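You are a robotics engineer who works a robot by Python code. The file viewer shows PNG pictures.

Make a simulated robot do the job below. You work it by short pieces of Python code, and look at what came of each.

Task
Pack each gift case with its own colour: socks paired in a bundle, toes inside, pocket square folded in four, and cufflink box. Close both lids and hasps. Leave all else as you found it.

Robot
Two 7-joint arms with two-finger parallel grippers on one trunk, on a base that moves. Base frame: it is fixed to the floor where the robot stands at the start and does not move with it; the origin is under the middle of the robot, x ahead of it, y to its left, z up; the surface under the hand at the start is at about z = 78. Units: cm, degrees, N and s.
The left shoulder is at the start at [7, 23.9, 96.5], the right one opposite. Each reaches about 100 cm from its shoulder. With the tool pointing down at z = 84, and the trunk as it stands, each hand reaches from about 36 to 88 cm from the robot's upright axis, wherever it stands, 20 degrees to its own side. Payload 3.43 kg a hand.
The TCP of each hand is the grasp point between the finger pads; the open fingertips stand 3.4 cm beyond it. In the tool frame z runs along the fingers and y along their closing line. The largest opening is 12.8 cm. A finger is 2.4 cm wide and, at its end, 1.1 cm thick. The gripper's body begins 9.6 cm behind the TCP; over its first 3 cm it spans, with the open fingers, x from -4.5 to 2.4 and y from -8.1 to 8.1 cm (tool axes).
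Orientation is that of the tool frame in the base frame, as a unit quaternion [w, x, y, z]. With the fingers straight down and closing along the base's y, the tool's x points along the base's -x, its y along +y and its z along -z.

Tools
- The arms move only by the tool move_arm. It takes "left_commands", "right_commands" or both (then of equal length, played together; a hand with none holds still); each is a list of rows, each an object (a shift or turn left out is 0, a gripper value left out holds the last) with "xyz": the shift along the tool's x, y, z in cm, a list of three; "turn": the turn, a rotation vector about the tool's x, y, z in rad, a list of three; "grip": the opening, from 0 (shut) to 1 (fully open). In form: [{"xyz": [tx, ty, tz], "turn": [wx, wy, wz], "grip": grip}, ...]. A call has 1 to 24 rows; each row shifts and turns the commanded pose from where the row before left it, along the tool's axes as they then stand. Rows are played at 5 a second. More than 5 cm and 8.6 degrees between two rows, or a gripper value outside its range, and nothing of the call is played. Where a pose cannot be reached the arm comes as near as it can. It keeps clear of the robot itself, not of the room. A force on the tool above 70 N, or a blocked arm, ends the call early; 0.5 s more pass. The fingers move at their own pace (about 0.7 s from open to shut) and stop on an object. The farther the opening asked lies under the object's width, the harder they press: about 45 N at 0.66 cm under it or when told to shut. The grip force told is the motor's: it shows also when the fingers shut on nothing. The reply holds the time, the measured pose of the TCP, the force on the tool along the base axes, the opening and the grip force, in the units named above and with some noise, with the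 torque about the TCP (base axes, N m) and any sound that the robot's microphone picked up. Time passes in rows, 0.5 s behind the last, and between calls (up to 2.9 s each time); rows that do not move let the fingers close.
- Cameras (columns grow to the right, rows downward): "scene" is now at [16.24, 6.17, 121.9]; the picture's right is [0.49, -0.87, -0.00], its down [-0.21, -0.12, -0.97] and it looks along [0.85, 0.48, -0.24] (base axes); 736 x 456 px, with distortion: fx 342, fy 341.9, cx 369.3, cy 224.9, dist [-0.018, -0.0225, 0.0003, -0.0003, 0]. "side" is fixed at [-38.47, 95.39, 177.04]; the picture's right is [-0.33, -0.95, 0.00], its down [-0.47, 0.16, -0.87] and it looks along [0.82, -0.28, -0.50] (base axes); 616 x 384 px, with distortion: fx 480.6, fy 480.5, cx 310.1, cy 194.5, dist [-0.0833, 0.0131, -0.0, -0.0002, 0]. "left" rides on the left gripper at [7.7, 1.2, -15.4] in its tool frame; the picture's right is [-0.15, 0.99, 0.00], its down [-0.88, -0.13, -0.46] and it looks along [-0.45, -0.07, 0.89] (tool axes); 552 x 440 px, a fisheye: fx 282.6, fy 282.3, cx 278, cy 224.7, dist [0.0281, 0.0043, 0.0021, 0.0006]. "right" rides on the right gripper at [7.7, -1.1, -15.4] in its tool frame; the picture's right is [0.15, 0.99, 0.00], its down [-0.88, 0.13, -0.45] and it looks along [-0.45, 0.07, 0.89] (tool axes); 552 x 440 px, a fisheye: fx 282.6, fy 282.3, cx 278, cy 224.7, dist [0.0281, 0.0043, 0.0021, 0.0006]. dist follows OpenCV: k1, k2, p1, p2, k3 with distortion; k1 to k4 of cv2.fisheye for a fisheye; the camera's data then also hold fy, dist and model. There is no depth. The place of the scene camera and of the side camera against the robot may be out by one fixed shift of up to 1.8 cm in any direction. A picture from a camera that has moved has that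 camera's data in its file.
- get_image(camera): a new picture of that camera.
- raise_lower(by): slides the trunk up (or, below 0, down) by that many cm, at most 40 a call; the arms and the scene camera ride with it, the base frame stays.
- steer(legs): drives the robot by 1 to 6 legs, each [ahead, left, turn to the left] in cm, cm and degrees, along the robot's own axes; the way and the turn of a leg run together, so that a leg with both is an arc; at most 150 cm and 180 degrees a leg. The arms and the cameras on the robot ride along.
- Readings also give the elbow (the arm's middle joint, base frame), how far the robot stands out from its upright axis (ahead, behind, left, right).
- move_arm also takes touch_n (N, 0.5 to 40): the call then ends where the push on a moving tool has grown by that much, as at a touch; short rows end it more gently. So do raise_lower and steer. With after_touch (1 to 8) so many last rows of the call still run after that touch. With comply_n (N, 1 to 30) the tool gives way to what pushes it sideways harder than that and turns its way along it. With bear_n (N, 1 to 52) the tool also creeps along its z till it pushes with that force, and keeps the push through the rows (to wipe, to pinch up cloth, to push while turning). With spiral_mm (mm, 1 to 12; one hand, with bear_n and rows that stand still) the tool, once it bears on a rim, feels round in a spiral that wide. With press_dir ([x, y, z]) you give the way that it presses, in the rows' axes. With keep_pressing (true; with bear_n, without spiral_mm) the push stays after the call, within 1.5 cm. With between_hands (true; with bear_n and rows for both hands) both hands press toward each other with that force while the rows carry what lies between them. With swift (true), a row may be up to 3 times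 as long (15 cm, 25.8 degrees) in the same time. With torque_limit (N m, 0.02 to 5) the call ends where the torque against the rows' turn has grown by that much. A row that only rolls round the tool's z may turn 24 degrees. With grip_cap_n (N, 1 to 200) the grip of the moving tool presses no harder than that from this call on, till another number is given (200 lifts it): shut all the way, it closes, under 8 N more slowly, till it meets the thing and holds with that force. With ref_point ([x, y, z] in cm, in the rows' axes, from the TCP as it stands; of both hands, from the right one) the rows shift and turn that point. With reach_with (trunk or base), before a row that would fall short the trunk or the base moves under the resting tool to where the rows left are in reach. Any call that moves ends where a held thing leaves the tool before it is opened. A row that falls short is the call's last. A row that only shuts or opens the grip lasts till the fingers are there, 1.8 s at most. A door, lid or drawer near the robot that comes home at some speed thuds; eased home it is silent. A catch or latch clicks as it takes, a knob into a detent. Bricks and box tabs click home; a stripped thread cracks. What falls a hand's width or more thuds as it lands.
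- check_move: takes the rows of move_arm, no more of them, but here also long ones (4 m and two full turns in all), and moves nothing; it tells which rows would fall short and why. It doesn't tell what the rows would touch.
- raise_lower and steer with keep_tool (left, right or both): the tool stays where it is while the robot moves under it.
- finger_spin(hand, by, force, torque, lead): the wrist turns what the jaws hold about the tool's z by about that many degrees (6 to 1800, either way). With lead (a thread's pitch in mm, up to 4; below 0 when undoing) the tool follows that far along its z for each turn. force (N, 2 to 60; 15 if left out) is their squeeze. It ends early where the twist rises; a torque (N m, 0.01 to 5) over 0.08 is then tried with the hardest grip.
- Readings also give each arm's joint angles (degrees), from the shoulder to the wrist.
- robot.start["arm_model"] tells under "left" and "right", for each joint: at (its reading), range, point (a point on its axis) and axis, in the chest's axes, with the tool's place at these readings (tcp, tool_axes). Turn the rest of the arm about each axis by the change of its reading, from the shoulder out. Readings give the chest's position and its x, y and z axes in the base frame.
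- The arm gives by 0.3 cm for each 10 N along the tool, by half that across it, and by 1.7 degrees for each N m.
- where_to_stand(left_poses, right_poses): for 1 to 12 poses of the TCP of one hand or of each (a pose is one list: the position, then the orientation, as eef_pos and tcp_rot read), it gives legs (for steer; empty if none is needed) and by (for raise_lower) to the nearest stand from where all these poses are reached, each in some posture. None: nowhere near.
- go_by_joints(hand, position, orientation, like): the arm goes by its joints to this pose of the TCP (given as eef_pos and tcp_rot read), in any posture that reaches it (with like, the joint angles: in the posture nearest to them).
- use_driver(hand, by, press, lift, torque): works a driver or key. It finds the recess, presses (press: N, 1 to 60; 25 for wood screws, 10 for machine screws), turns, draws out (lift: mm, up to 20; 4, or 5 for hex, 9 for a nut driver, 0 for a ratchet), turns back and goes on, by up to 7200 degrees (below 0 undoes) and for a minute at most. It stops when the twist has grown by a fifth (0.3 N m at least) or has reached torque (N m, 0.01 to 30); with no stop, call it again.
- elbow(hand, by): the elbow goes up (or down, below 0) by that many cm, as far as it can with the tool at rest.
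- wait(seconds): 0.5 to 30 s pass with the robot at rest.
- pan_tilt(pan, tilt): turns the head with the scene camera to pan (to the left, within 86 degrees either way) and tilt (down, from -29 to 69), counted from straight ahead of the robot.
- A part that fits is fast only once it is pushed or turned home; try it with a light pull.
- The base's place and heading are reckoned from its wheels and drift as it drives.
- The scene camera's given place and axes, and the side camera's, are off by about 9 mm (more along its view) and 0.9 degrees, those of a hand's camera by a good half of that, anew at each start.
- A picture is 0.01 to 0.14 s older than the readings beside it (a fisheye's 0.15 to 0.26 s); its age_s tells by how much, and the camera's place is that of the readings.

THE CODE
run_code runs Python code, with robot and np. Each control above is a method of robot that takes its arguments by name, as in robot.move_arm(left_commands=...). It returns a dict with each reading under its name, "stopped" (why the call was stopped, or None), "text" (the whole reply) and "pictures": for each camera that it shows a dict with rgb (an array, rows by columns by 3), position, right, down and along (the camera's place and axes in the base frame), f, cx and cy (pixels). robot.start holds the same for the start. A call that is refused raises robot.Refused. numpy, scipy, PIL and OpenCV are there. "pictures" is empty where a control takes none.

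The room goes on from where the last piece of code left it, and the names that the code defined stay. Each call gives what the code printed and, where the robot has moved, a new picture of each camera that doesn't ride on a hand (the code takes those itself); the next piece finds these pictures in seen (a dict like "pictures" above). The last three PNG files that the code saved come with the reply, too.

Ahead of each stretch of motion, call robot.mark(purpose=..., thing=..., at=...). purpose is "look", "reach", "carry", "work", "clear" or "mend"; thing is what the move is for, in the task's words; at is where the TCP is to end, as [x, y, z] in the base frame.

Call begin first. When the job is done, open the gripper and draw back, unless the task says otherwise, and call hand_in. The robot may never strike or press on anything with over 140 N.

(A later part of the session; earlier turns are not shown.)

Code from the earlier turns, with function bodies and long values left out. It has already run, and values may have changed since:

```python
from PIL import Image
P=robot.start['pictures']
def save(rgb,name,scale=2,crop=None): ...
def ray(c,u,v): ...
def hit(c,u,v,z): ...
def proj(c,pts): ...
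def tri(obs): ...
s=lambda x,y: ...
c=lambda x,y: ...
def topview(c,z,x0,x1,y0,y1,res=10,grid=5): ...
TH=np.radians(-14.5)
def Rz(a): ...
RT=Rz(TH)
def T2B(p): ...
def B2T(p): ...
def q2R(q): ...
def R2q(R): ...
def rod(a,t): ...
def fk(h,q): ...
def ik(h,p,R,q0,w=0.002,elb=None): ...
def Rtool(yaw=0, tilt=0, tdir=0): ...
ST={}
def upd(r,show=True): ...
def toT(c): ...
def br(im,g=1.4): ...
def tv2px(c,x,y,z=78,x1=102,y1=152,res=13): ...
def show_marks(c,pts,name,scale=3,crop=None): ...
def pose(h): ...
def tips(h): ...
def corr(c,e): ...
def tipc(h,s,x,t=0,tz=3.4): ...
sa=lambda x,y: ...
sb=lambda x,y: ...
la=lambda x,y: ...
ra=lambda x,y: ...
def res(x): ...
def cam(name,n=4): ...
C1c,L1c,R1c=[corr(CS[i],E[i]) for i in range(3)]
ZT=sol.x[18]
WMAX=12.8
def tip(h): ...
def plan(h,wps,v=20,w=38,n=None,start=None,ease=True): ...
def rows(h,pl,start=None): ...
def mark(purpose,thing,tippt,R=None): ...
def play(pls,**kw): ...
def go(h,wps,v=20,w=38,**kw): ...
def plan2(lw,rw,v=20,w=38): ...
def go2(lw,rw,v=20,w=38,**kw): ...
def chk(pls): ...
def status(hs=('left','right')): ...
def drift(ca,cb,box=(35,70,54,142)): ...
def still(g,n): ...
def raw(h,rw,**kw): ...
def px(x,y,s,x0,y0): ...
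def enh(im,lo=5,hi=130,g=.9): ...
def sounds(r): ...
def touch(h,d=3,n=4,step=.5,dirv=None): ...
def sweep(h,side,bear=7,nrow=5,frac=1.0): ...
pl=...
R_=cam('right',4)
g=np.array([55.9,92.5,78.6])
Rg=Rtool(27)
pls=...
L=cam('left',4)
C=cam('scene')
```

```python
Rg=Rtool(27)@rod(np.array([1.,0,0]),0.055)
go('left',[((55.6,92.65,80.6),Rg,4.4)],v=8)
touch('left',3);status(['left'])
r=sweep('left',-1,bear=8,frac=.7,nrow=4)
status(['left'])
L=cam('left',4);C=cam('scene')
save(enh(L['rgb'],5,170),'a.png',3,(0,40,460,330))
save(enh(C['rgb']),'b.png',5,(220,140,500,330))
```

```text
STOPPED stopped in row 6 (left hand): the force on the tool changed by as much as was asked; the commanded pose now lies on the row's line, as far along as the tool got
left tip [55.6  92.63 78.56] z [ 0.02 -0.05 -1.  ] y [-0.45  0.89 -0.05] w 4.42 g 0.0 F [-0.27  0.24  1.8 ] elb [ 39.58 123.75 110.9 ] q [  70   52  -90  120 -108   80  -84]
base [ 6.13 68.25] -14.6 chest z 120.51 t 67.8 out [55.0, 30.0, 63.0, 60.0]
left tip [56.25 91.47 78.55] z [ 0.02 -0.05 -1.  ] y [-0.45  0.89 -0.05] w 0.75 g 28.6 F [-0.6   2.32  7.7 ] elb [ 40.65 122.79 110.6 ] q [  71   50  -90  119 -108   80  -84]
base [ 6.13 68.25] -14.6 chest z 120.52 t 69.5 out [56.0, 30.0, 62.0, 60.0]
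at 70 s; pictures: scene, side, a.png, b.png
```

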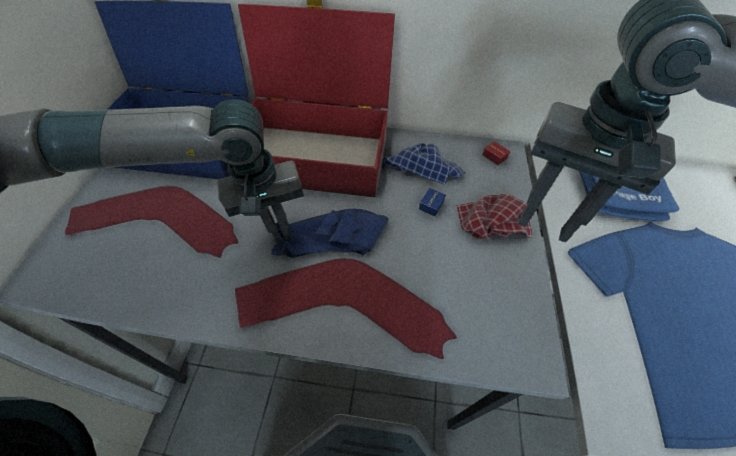

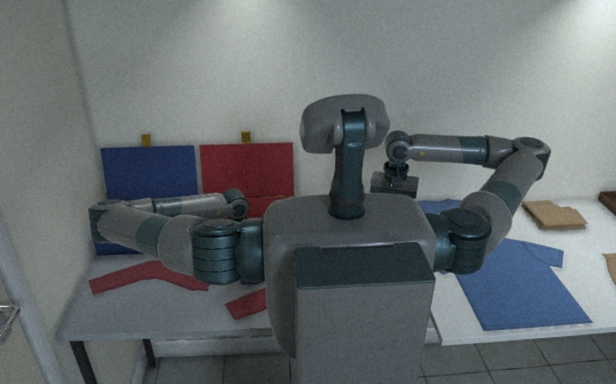

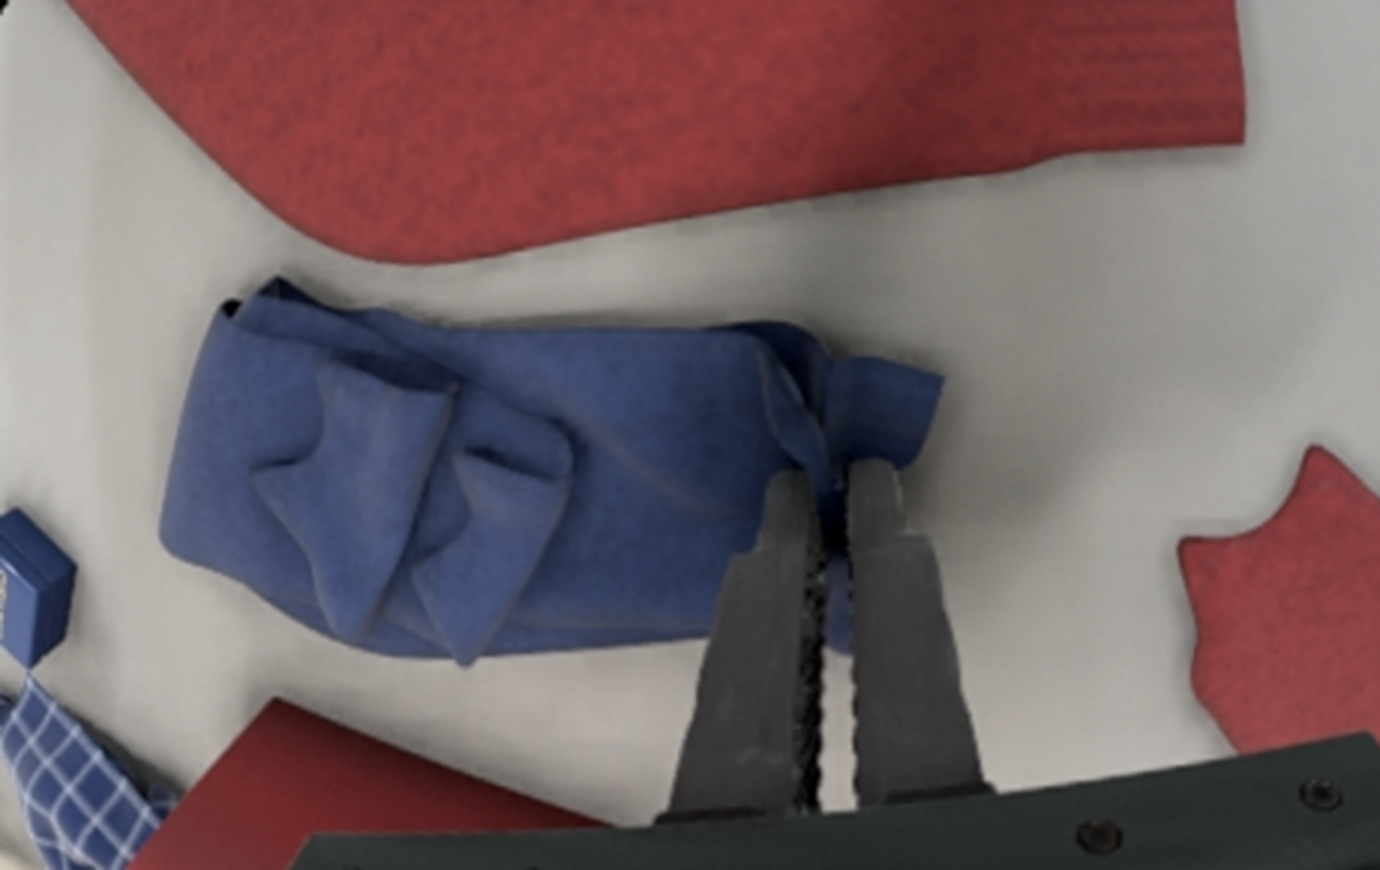

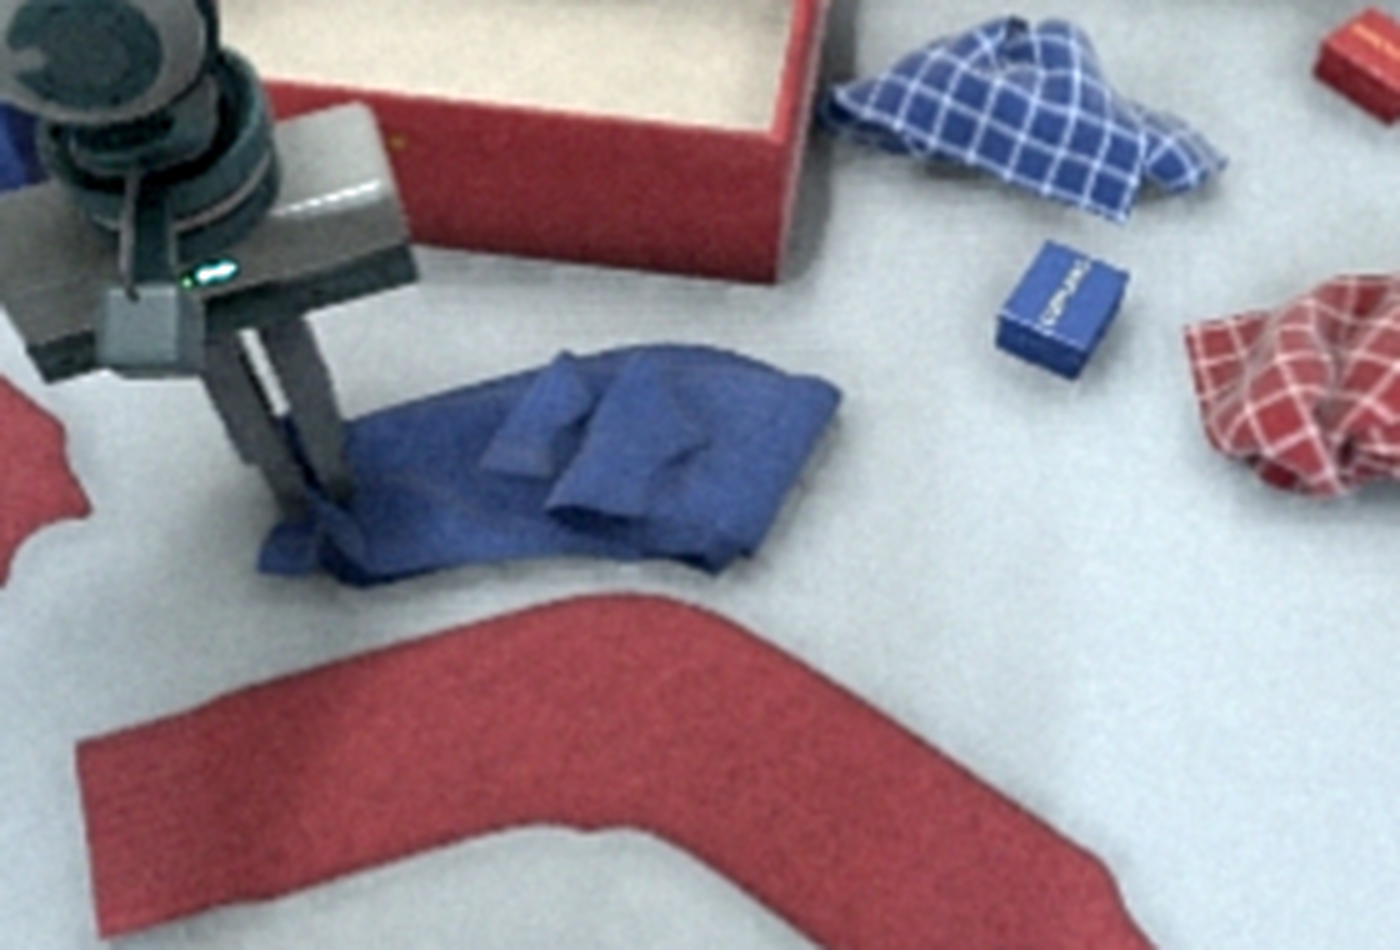

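```python
mark('work','blue socks',(60.6,73.2,80.4))
pls=plan2([((56.8,90,83.5),Rtool(25)),((58.5,85,87.8),Rtool(16,6,100)),((60,78.5,87),Rtool(6,15,95)),((60.5,74.2,83.3),Rtool(-1,22,90)),((60.6,73.2,80.6),Rtool(-3,24,88))],[((52,39,98),Rtool(-20),4.5)],v=9,w=25)
chk(pls);play(pls);status()
L=cam('left',4);C=cam('scene')
save(enh(L['rgb'],5,170),'a.png',3,(60,40,520,330))
save(enh(C['rgb']),'b.png',5,(220,140,500,330))
```

```text
CHECK every row is in reach
left tip [60.6  73.12 80.42] z [ 0.02  0.41 -0.91] y [0.04 0.91 0.41] w 0.48 g 45.4 F [-1.13 -0.81  2.3 ] elb [ 54.92  94.77 113.9 ] q [  82    8 -103   93 -101  100  -96]
right tip [52.   39.   97.97] z [ 0.  0. -1.] y [0.34 0.94 0.  ] w 4.56 g 0.2 F [0.43 0.32 0.3 ] elb [ 37.01   8.64 122.6 ] q [ 94  60 -87 130 -84  94 -90]
base [ 6.13 68.25] -14.6 chest z 120.46 t 75.2 out [60.0, 30.0, 33.0, 67.0]
at 75 s; pictures: scene, side, a.png, b.png
```

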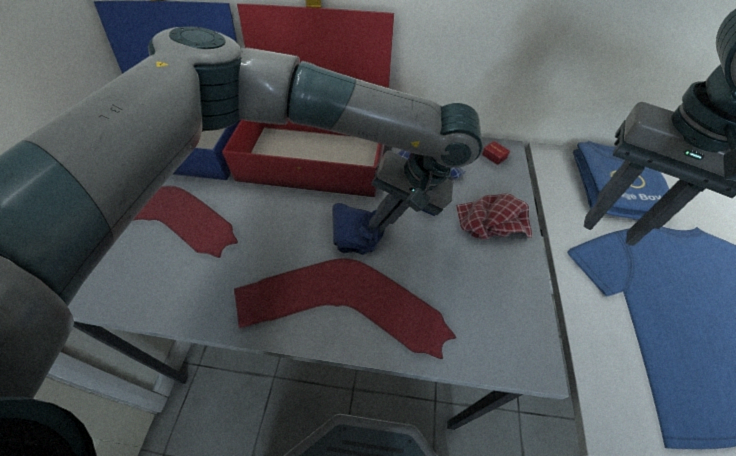

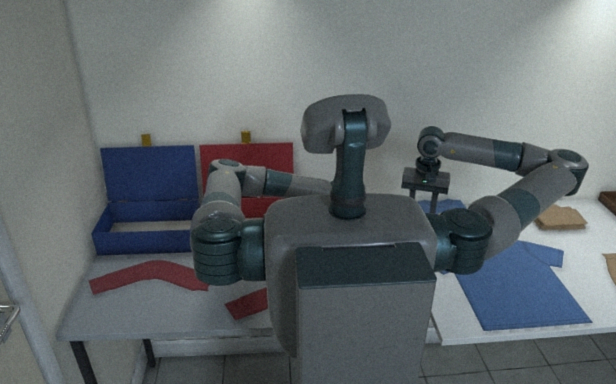

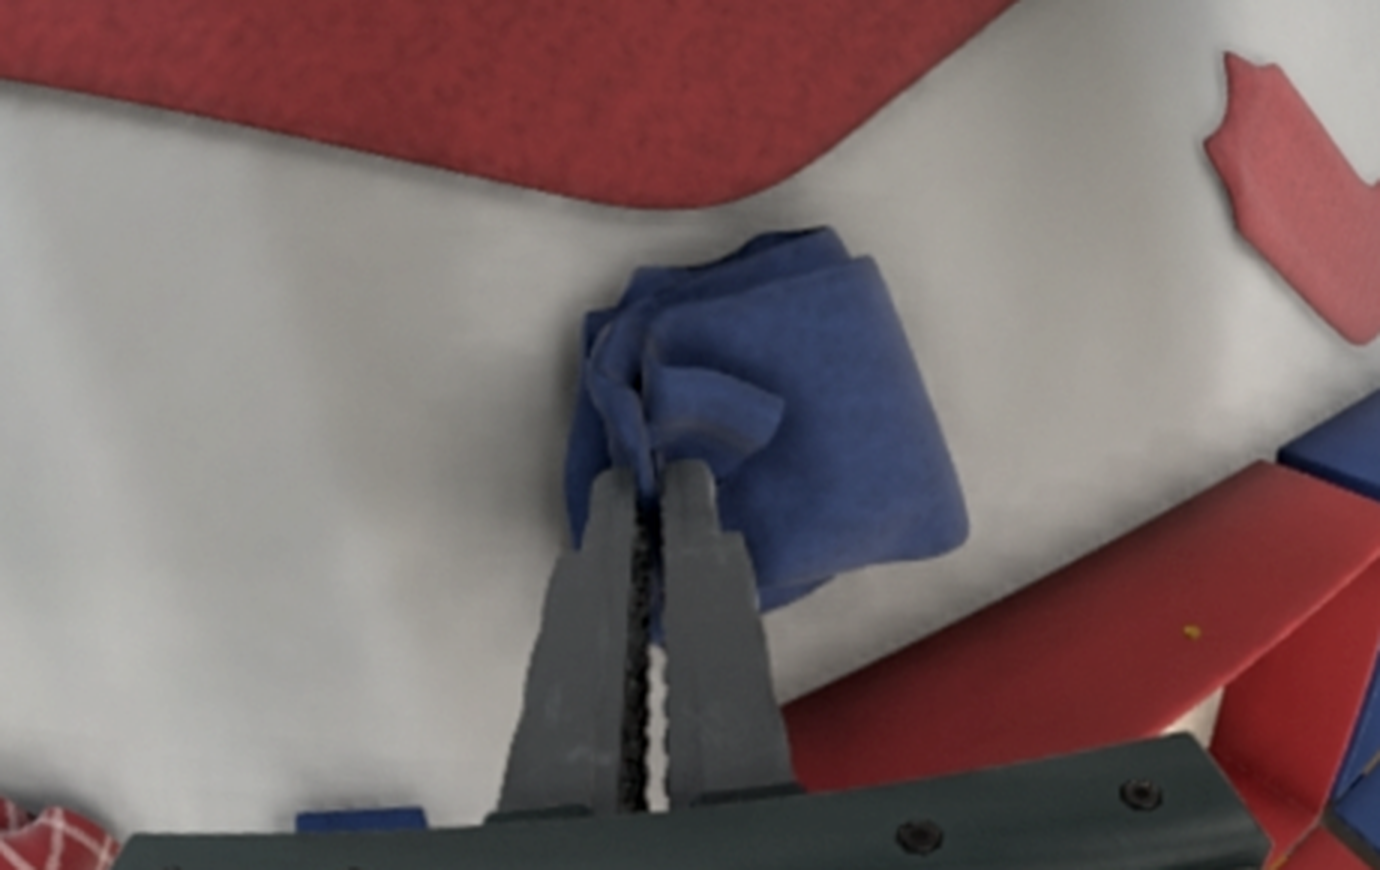

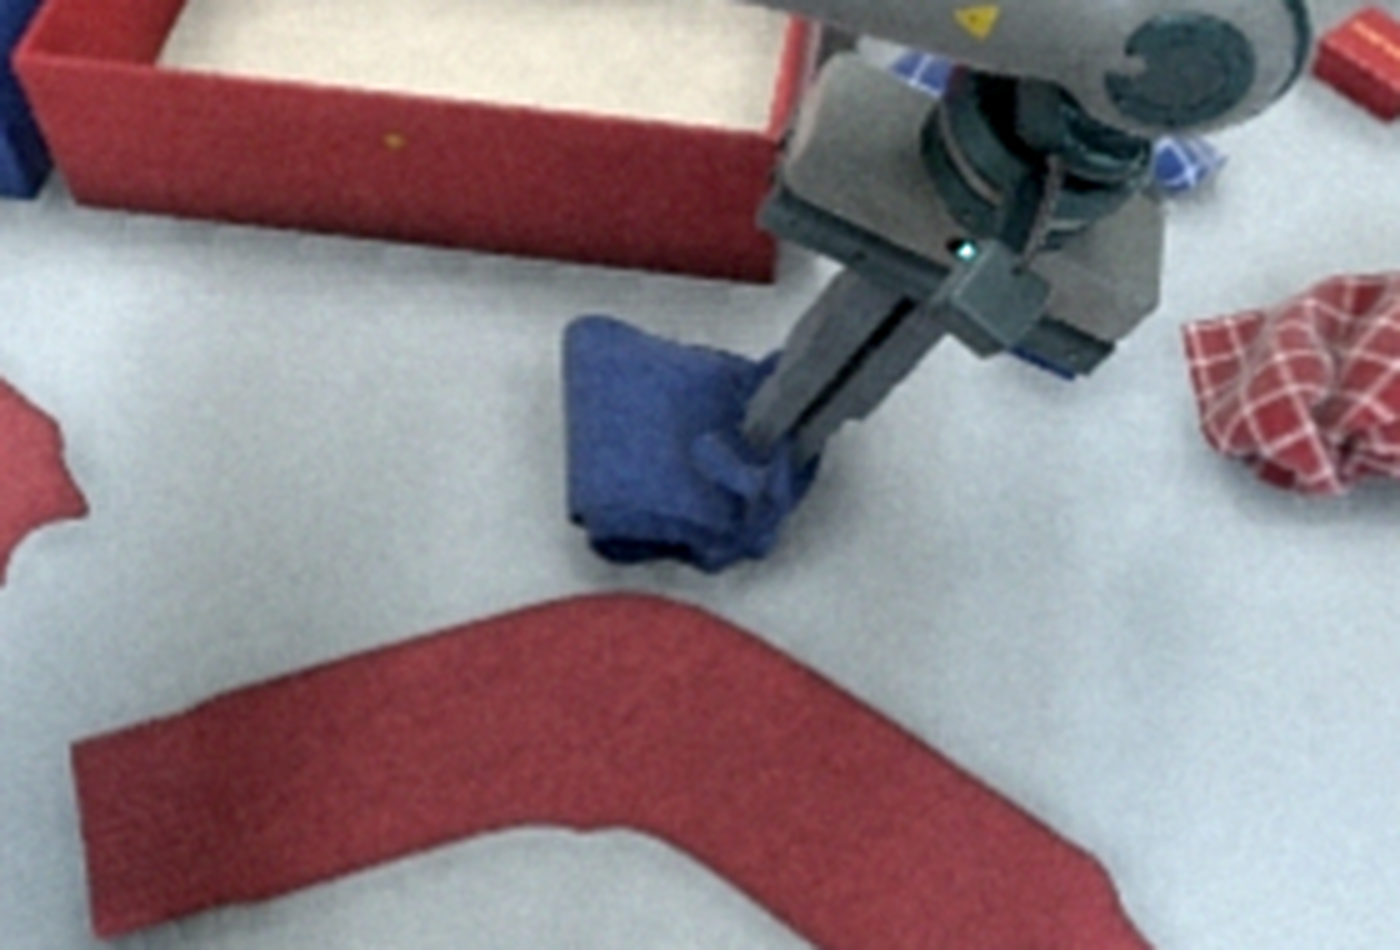

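```python
mark('clear','blue socks',(60.5,76,88))
go('left',[((60.6,73.1,80.7),Rtool(-3,24,88),1.0),((60.6,72.9,81.2),Rtool(-3,24,88),2.2)],v=1.6)
go('left',[((60.6,71.6,84.3),Rtool(-3,22,88),2.6),((60.4,73,88),Rtool(-2,10,88),7),((60.2,76.2,88),Rtool(0),12.8)],v=12)
status(['left'])
L=cam('left',4);C=cam('scene')
save(enh(L['rgb'],5,170),'a.png',4,(100,100,450,330))
save(enh(C['rgb']),'b.png',8,(290,170,430,290))
Image.fromarray(enh(topview(L,79.5,48,72,64,90,45,2),5,170)).save('c.png')
```

```text
left tip [60.18 76.14 87.96] z [ 0.   -0.01 -1.  ] y [-0.    1.   -0.01] w 12.78 g 0.0 F [-0.57 -0.97  0.5 ] elb [ 51.7  109.22 117.  ] q [ 85  28 -92 110 -96  87 -98]
base [ 6.13 68.25] -14.6 chest z 120.43 t 80.3 out [59.0, 30.0, 48.0, 66.0]
at 80 s; pictures: scene, side, a.png, b.png, c.png
```

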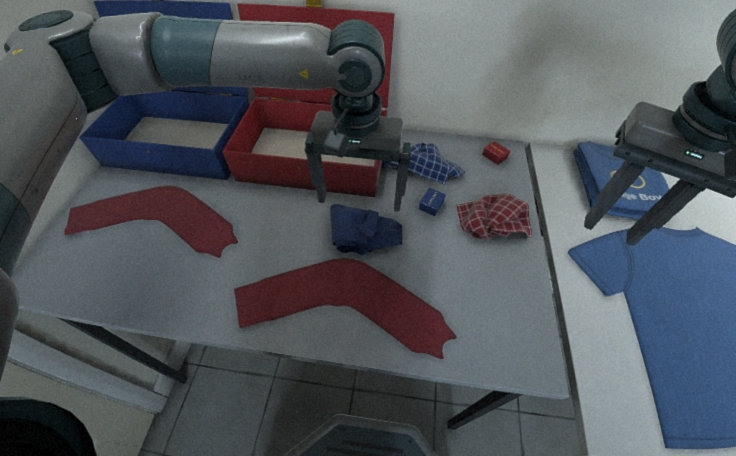

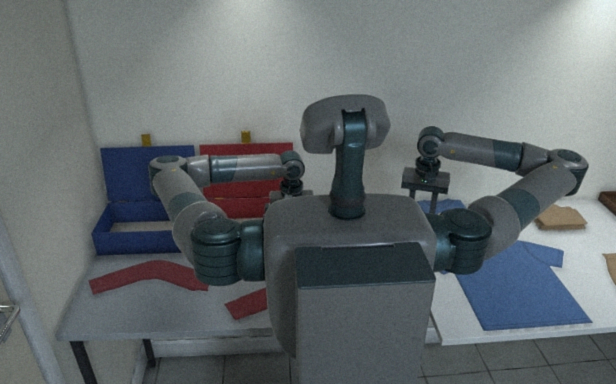

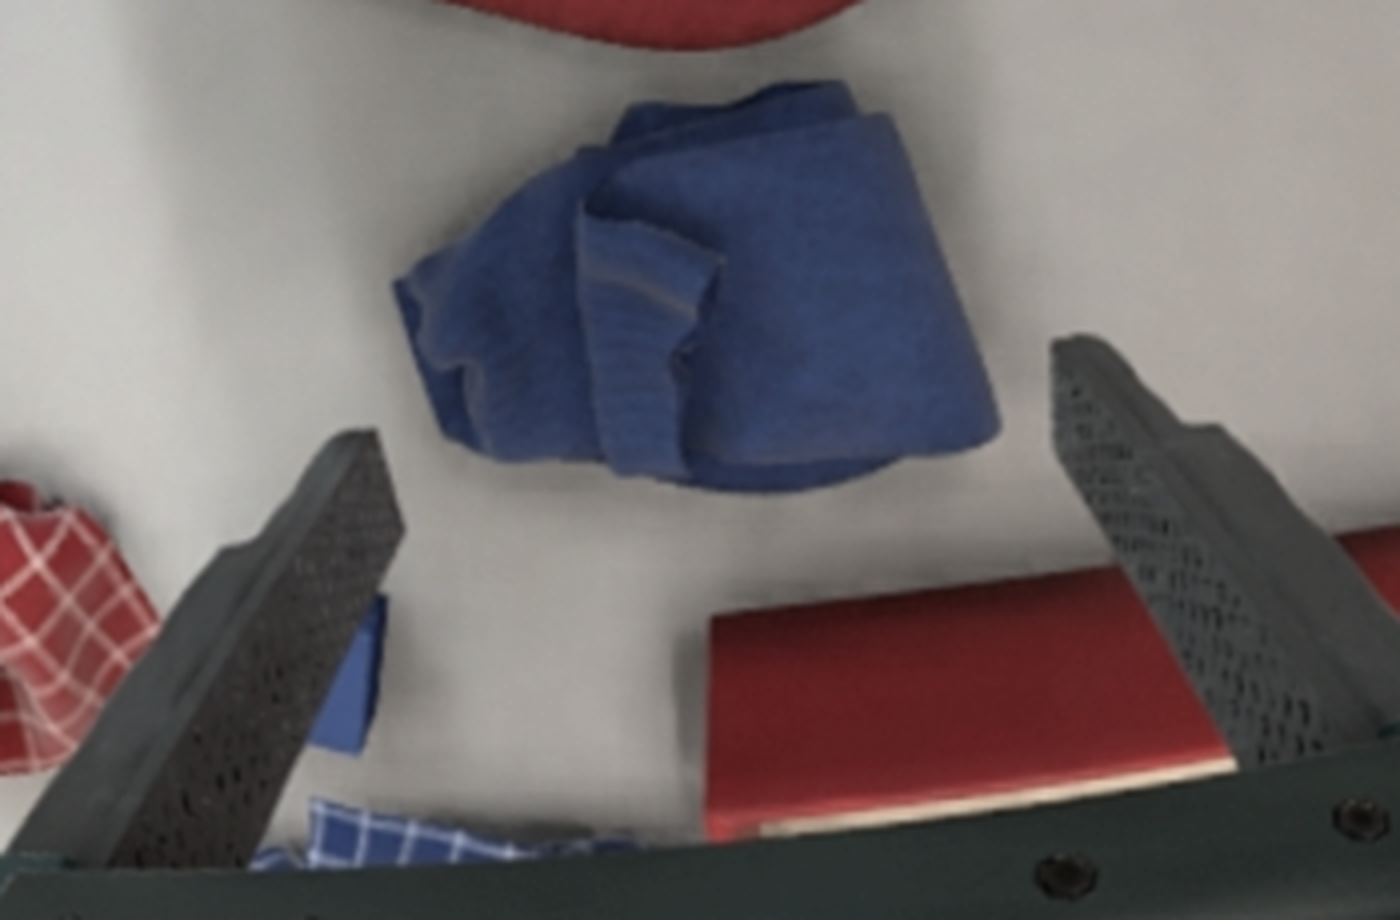

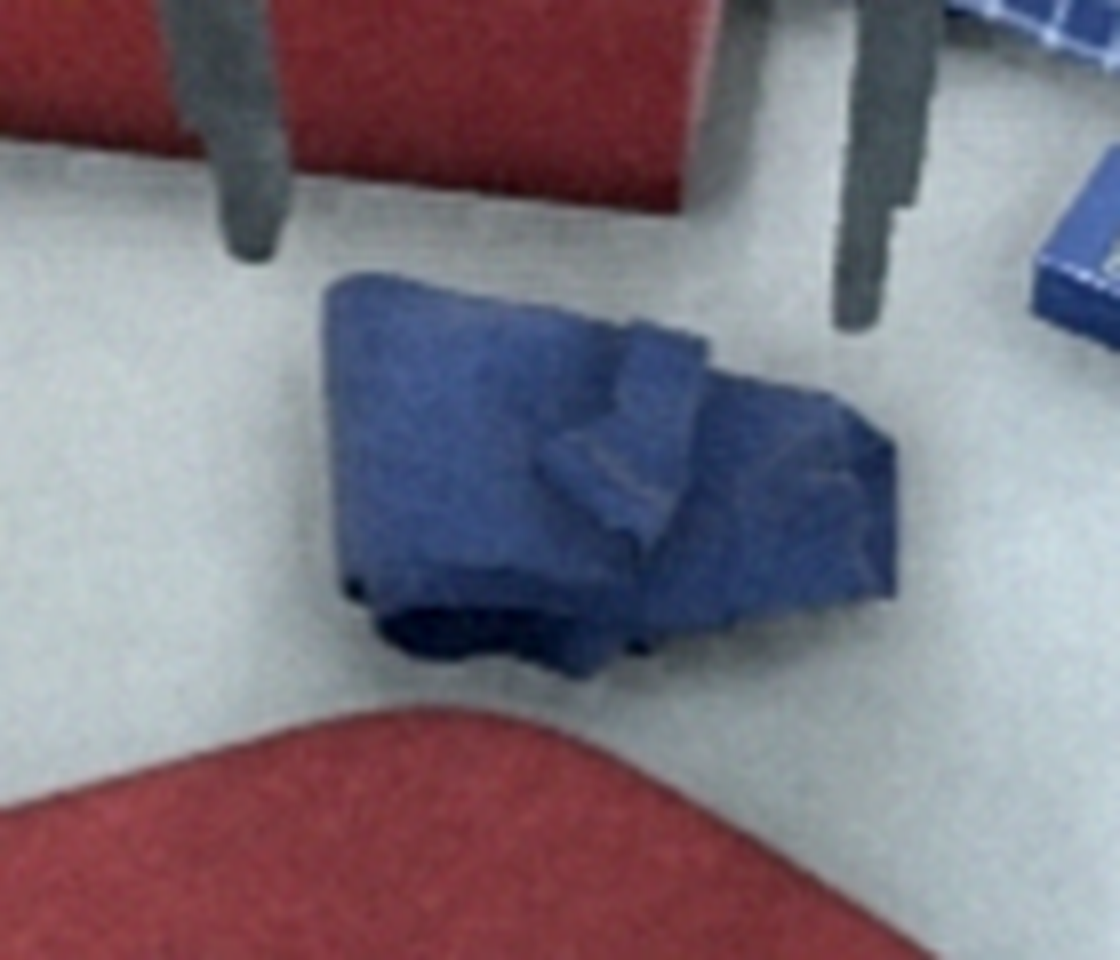

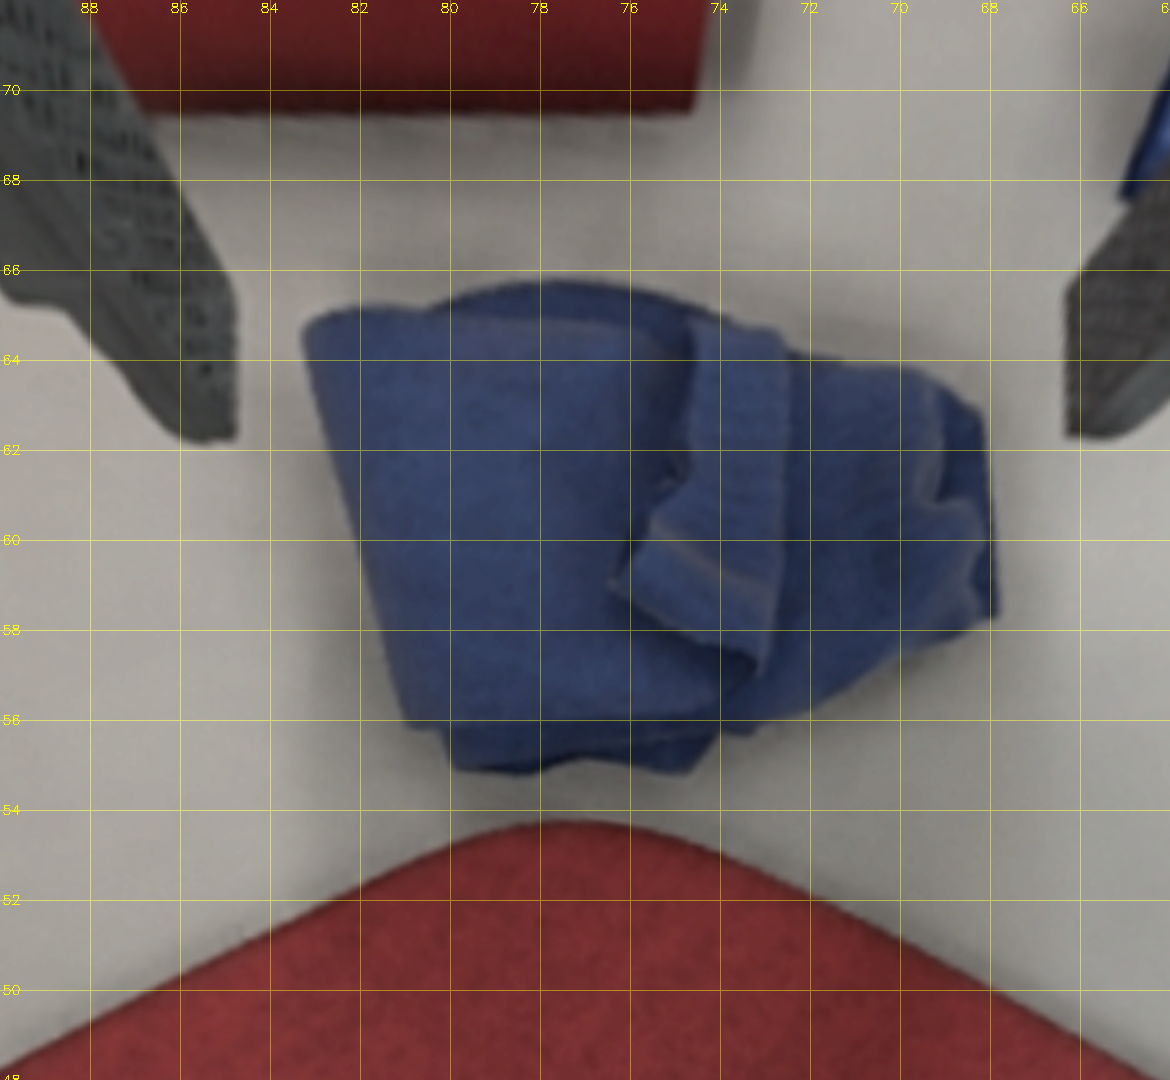

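```python
Rg=Rtool(3);g=np.array([60.3,76.45,78.3])
mark('reach','blue sock bundle',g,Rg)
go('left',[(g+[0,0,5],Rg,12.8),(g+[0,0,1.4],Rg,12.8)],v=12)
touch('left',2.5,n=3);status(['left'])
raw('left',[{'grip':float(x),'xyz':[0,0,0]} for x in np.linspace(1,0,9)[1:]]+still(0,2),bear_n=3,grip_cap_n=12)
status(['left'])
L=cam('left',4);C=cam('scene')
save(enh(L['rgb'],5,170),'a.png',4,(100,60,450,330))
save(enh(C['rgb']),'b.png',8,(290,170,430,290))
```

```text
STOPPED stopped in row 5 (left hand): the force on the tool changed by as much as was asked; the commanded pose now lies on the row's line, as far along as the tool got
left tip [60.26 76.46 78.26] z [-0.   -0.01 -1.  ] y [-0.05  1.   -0.01] w 12.78 g 0.0 F [0.29 0.49 1.4 ] elb [ 50.88 108.8  111.2 ] q [  77   27  -96  106 -104   81  -98]
base [ 6.13 68.25] -14.6 chest z 120.42 t 83.3 out [59.0, 30.0, 47.0, 66.0]
left tip [60.24 76.51 78.31] z [-0. -0. -1.] y [-0.05  1.   -0.  ] w 2.69 g 8.6 F [ 0.73 -0.02  3.2 ] elb [ 50.88 108.8  111.2 ] q [  77   27  -96  106 -105   82  -97]
base [ 6.13 68.25] -14.6 chest z 120.43 t 91.5 out [59.0, 30.0, 47.0, 66.0]
at 92 s; pictures: scene, side, a.png, b.png
```

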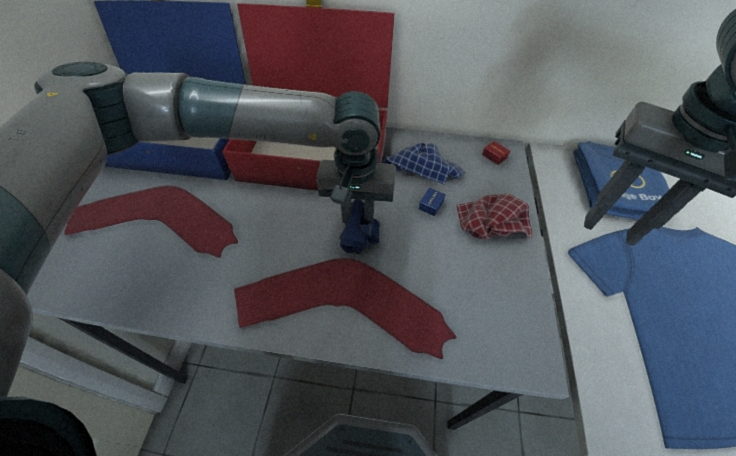

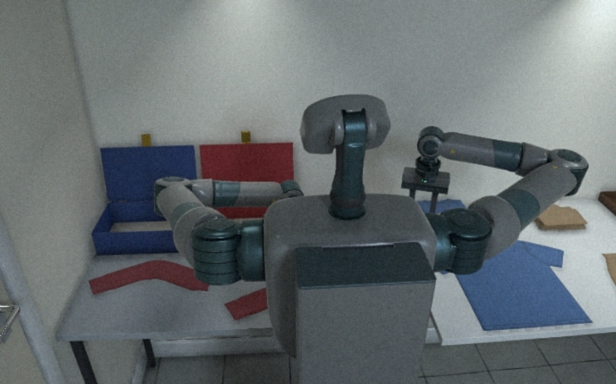

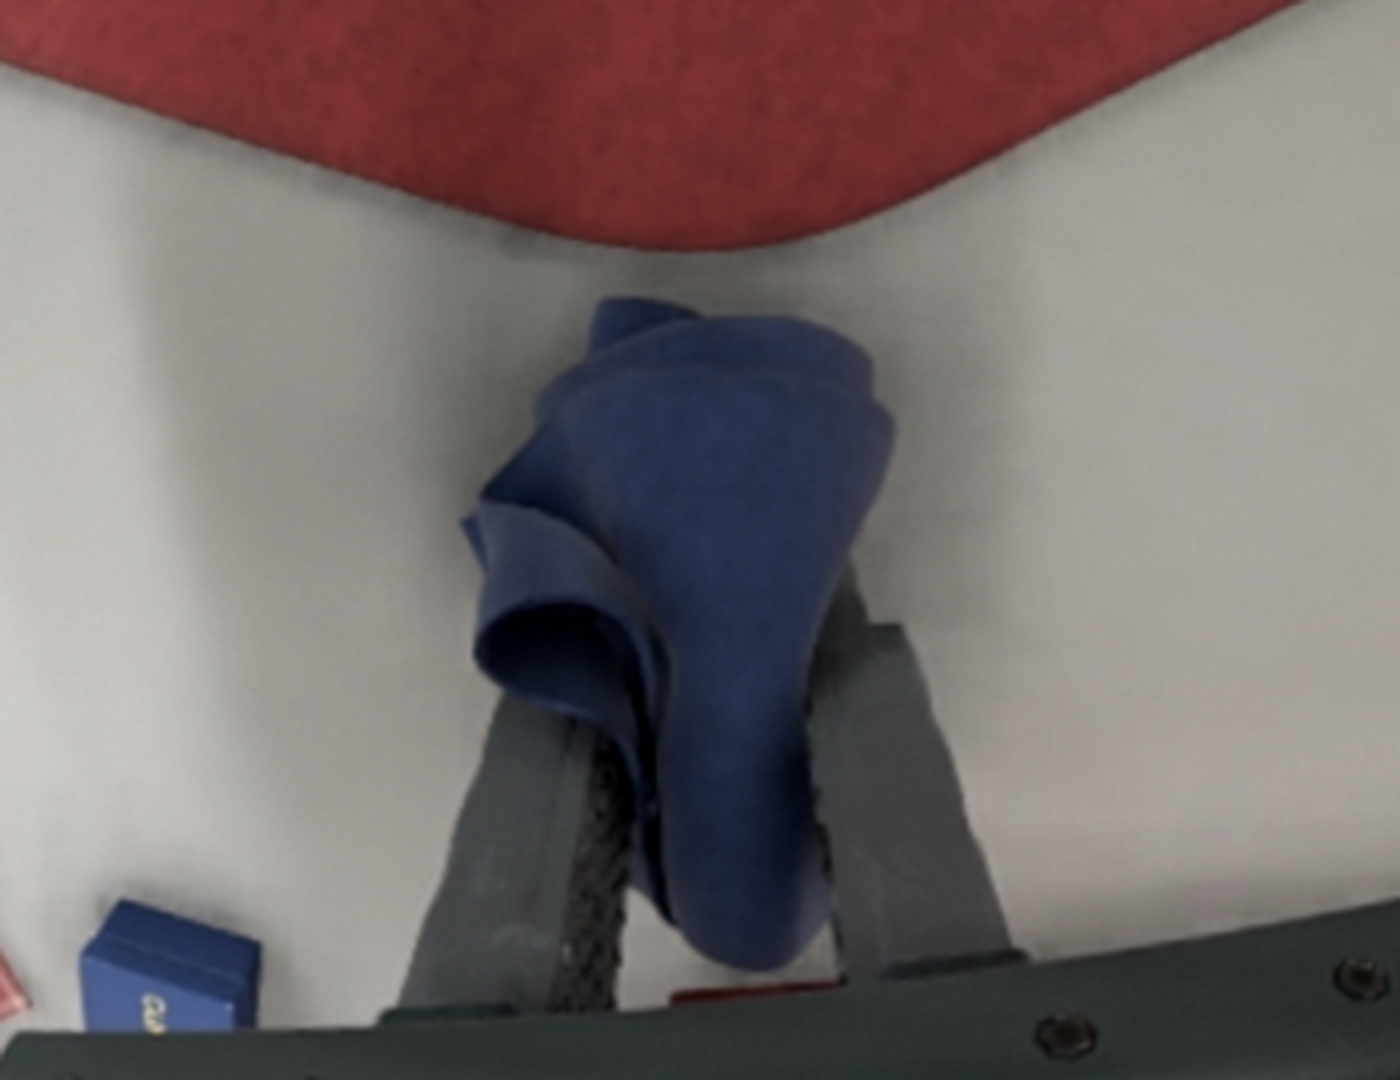

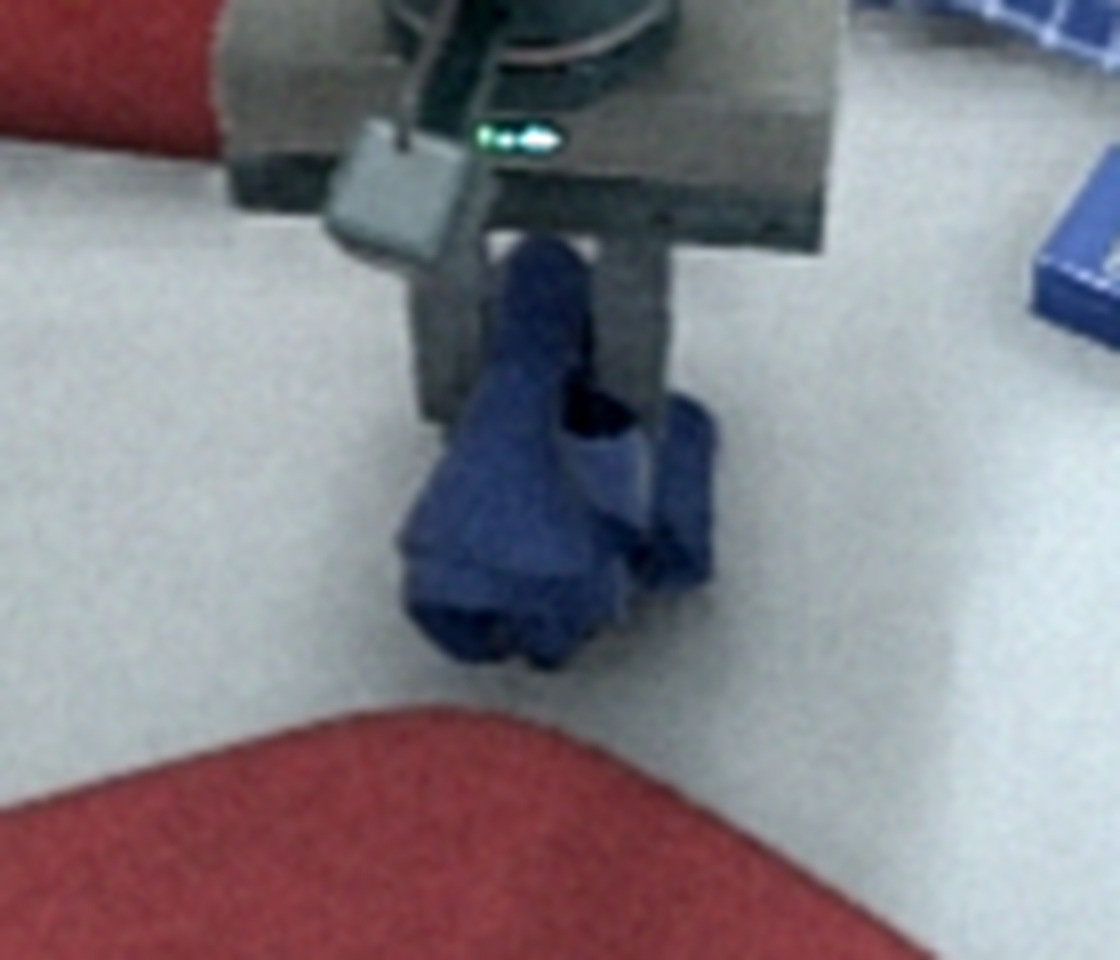

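```python
c3=lambda x,y:(C1c,*px(x,y,3,20,0))
l16=lambda x,y:(L1c,*px(x,y,1.6,0,0)); r16=lambda x,y:(R1c,*px(x-883.2,y,1.6,0,0))
for n,obs in {'red FR top':[c3(1155,510),r16(1378,309)],'red FL top':[c3(690,460),l16(511,369),r16(1623,348)],'blue FL top':[c3(247,415),l16(738,340),r16(1765,381)],
 'red BR top':[c3(1177,338),r16(1349,452),l16(319,493)],'red BL top':[c3(773,300),l16(518,478)],'red floor BL':[c3(798,390),l16(507,444)],'red lid TR':[c3(1195,43),(toT(P['side']),*s(1010,130)[1:])]}.items():
    print(n,*tri(obs))
Rp=Rtool(0,14,15)
pl=plan('left',[((60.3,78,91),Rtool(3)),((66,100,95),Rtool(2,6,15)),((78,125,94.5),Rp),((80.3,130.5,89),Rp),((80.5,131,81.5),Rp)],v=18)
chk({'left':pl})
def elbows(h,pl,step=2):
    q=np.array(ST[h+'_joint angles']);cp=B2T(ST['chest position']);A=RT.T@np.array(ST['chest axes']).T;out=[]
    A=Rz(np.radians(ST['robot x, y, heading'][2])-TH)
    for p,R,g in pl[::step]+[pl[-1]]:
        q,e=ik(h,A.T@(p-cp),A.T@R,q,w=0.004);out.append(np.r_[A@fk(h,q)[2][3]+cp,e,q])
    return np.round(np.array(out),0)
print(elbows('left',pl))
```

```text
red FR top [70.98 74.29 86.85] [0.18172655613330368, 0.1817265561333033]
red FL top [ 70.64 107.19  86.96] [0.16180863277190238, 0.15621396016155698, 0.29522156352574164]
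blue FL top [ 70.84 142.06  86.75] [0.1434339647800228, 0.11403111926651864, 0.10200094521903512]
red BR top [90.58 74.32 86.74] [0.15296871571504678, 0.09206825277661204, 0.23459493178343982]
red BL top [ 90.38 107.28  86.96] [0.023833226097339302, 0.02383322609734593]
red floor BL [ 89.78 106.47  78.55] [0.12002941483750248, 0.12002941483749861]
red lid TR [126.89  75.69  94.4 ] [0.02433623822609512, 0.024336238226062592]
CHECK left hand would fall short: row 20, 21, 22 (row 20: joint 7 at its end (1 is at the shoulder); short by 2.3 cm and 0.0 degrees; another posture of the arm reaches the last pose; with reach_with the robot looks for a place from which the rows are in reach)
[[  51.  109.  113.    0.   78.   28.  -95.  107. -102.   83.  -97.]
 [  51.  110.  117.    0.   85.   30.  -91.  110.  -95.   88.  -97.]
 [  51.  112.  119.    0.   88.   32.  -90.  111.  -93.   90.  -98.]
 [  48.  116.  120.    0.   89.   39.  -89.  113.  -93.   90. -104.]
 [  44.  121.  121.    0.   90.   48.  -89.  111.  -93.   90. -115.]
 [  40.  125.  121.    0.   90.   55.  -89.  107.  -95.   89. -126.]
 [  38.  126.  121.    0.   90.   58.  -89.  100.  -96.   87. -137.]
 [  37.  127.  121.    0.   90.   60.  -89.   90.  -97.   84. -148.]
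 [  37.  127.  121.    0.   89.   60.  -89.   79.  -97.   81. -160.]
 [  38.  126.  120.    0.   89.   58.  -88.   67.  -97.   78. -170.]
 [  39.  125.  121.    2.   92.   56. -105.   60.  -90.   65. -172.]
 [  40.  125.  118.    3.   87.   55. -106.   58.  -90.   59. -172.]
 [  40.  124.  117.    3.   85.   54. -106.   57.  -90.   57. -172.]]
at 93 s; pictures: scene, side
```

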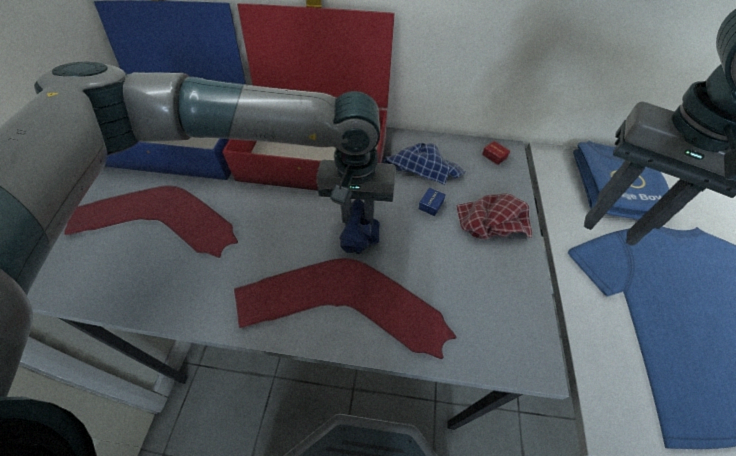

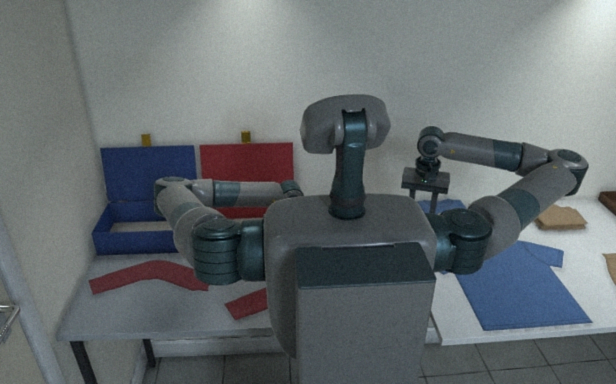

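```python
Rp=Rtool(16,13,16)
mark('carry','blue sock bundle',(80.5,131.3,79.3),Rp)
pl=plan('left',[((60.3,78,91),Rtool(3)),((66,100,95),Rtool(8,6,15)),((78,125,94.5),Rp),((80.3,130.8,89),Rp),((80.5,131.3,82),Rp)],v=18)
r=chk({'left':pl})
if 'every row' in r['text']:
    play({'left':pl});status(['left'])
    L=cam('left',4);C=cam('scene')
    save(enh(L['rgb'],5,170),'a.png',2.5)
    save(enh(C['rgb']),'b.png',5,(60,40,300,220))
```

```text
CHECK every row is in reach
left tip [ 80.68 131.33  82.08] z [ 0.21  0.07 -0.98] y [-0.28  0.96  0.01] w 2.55 g 9.0 F [ 0.09  0.85 -0.7 ] elb [ 41.94 122.61 114.3 ] q [  78   50  -86   44  -94   68 -170]
base [ 6.13 68.25] -14.6 chest z 120.39 t 98.3 out [77.0, 30.0, 69.0, 66.0]
at 98 s; pictures: scene, side, a.png, b.png
```

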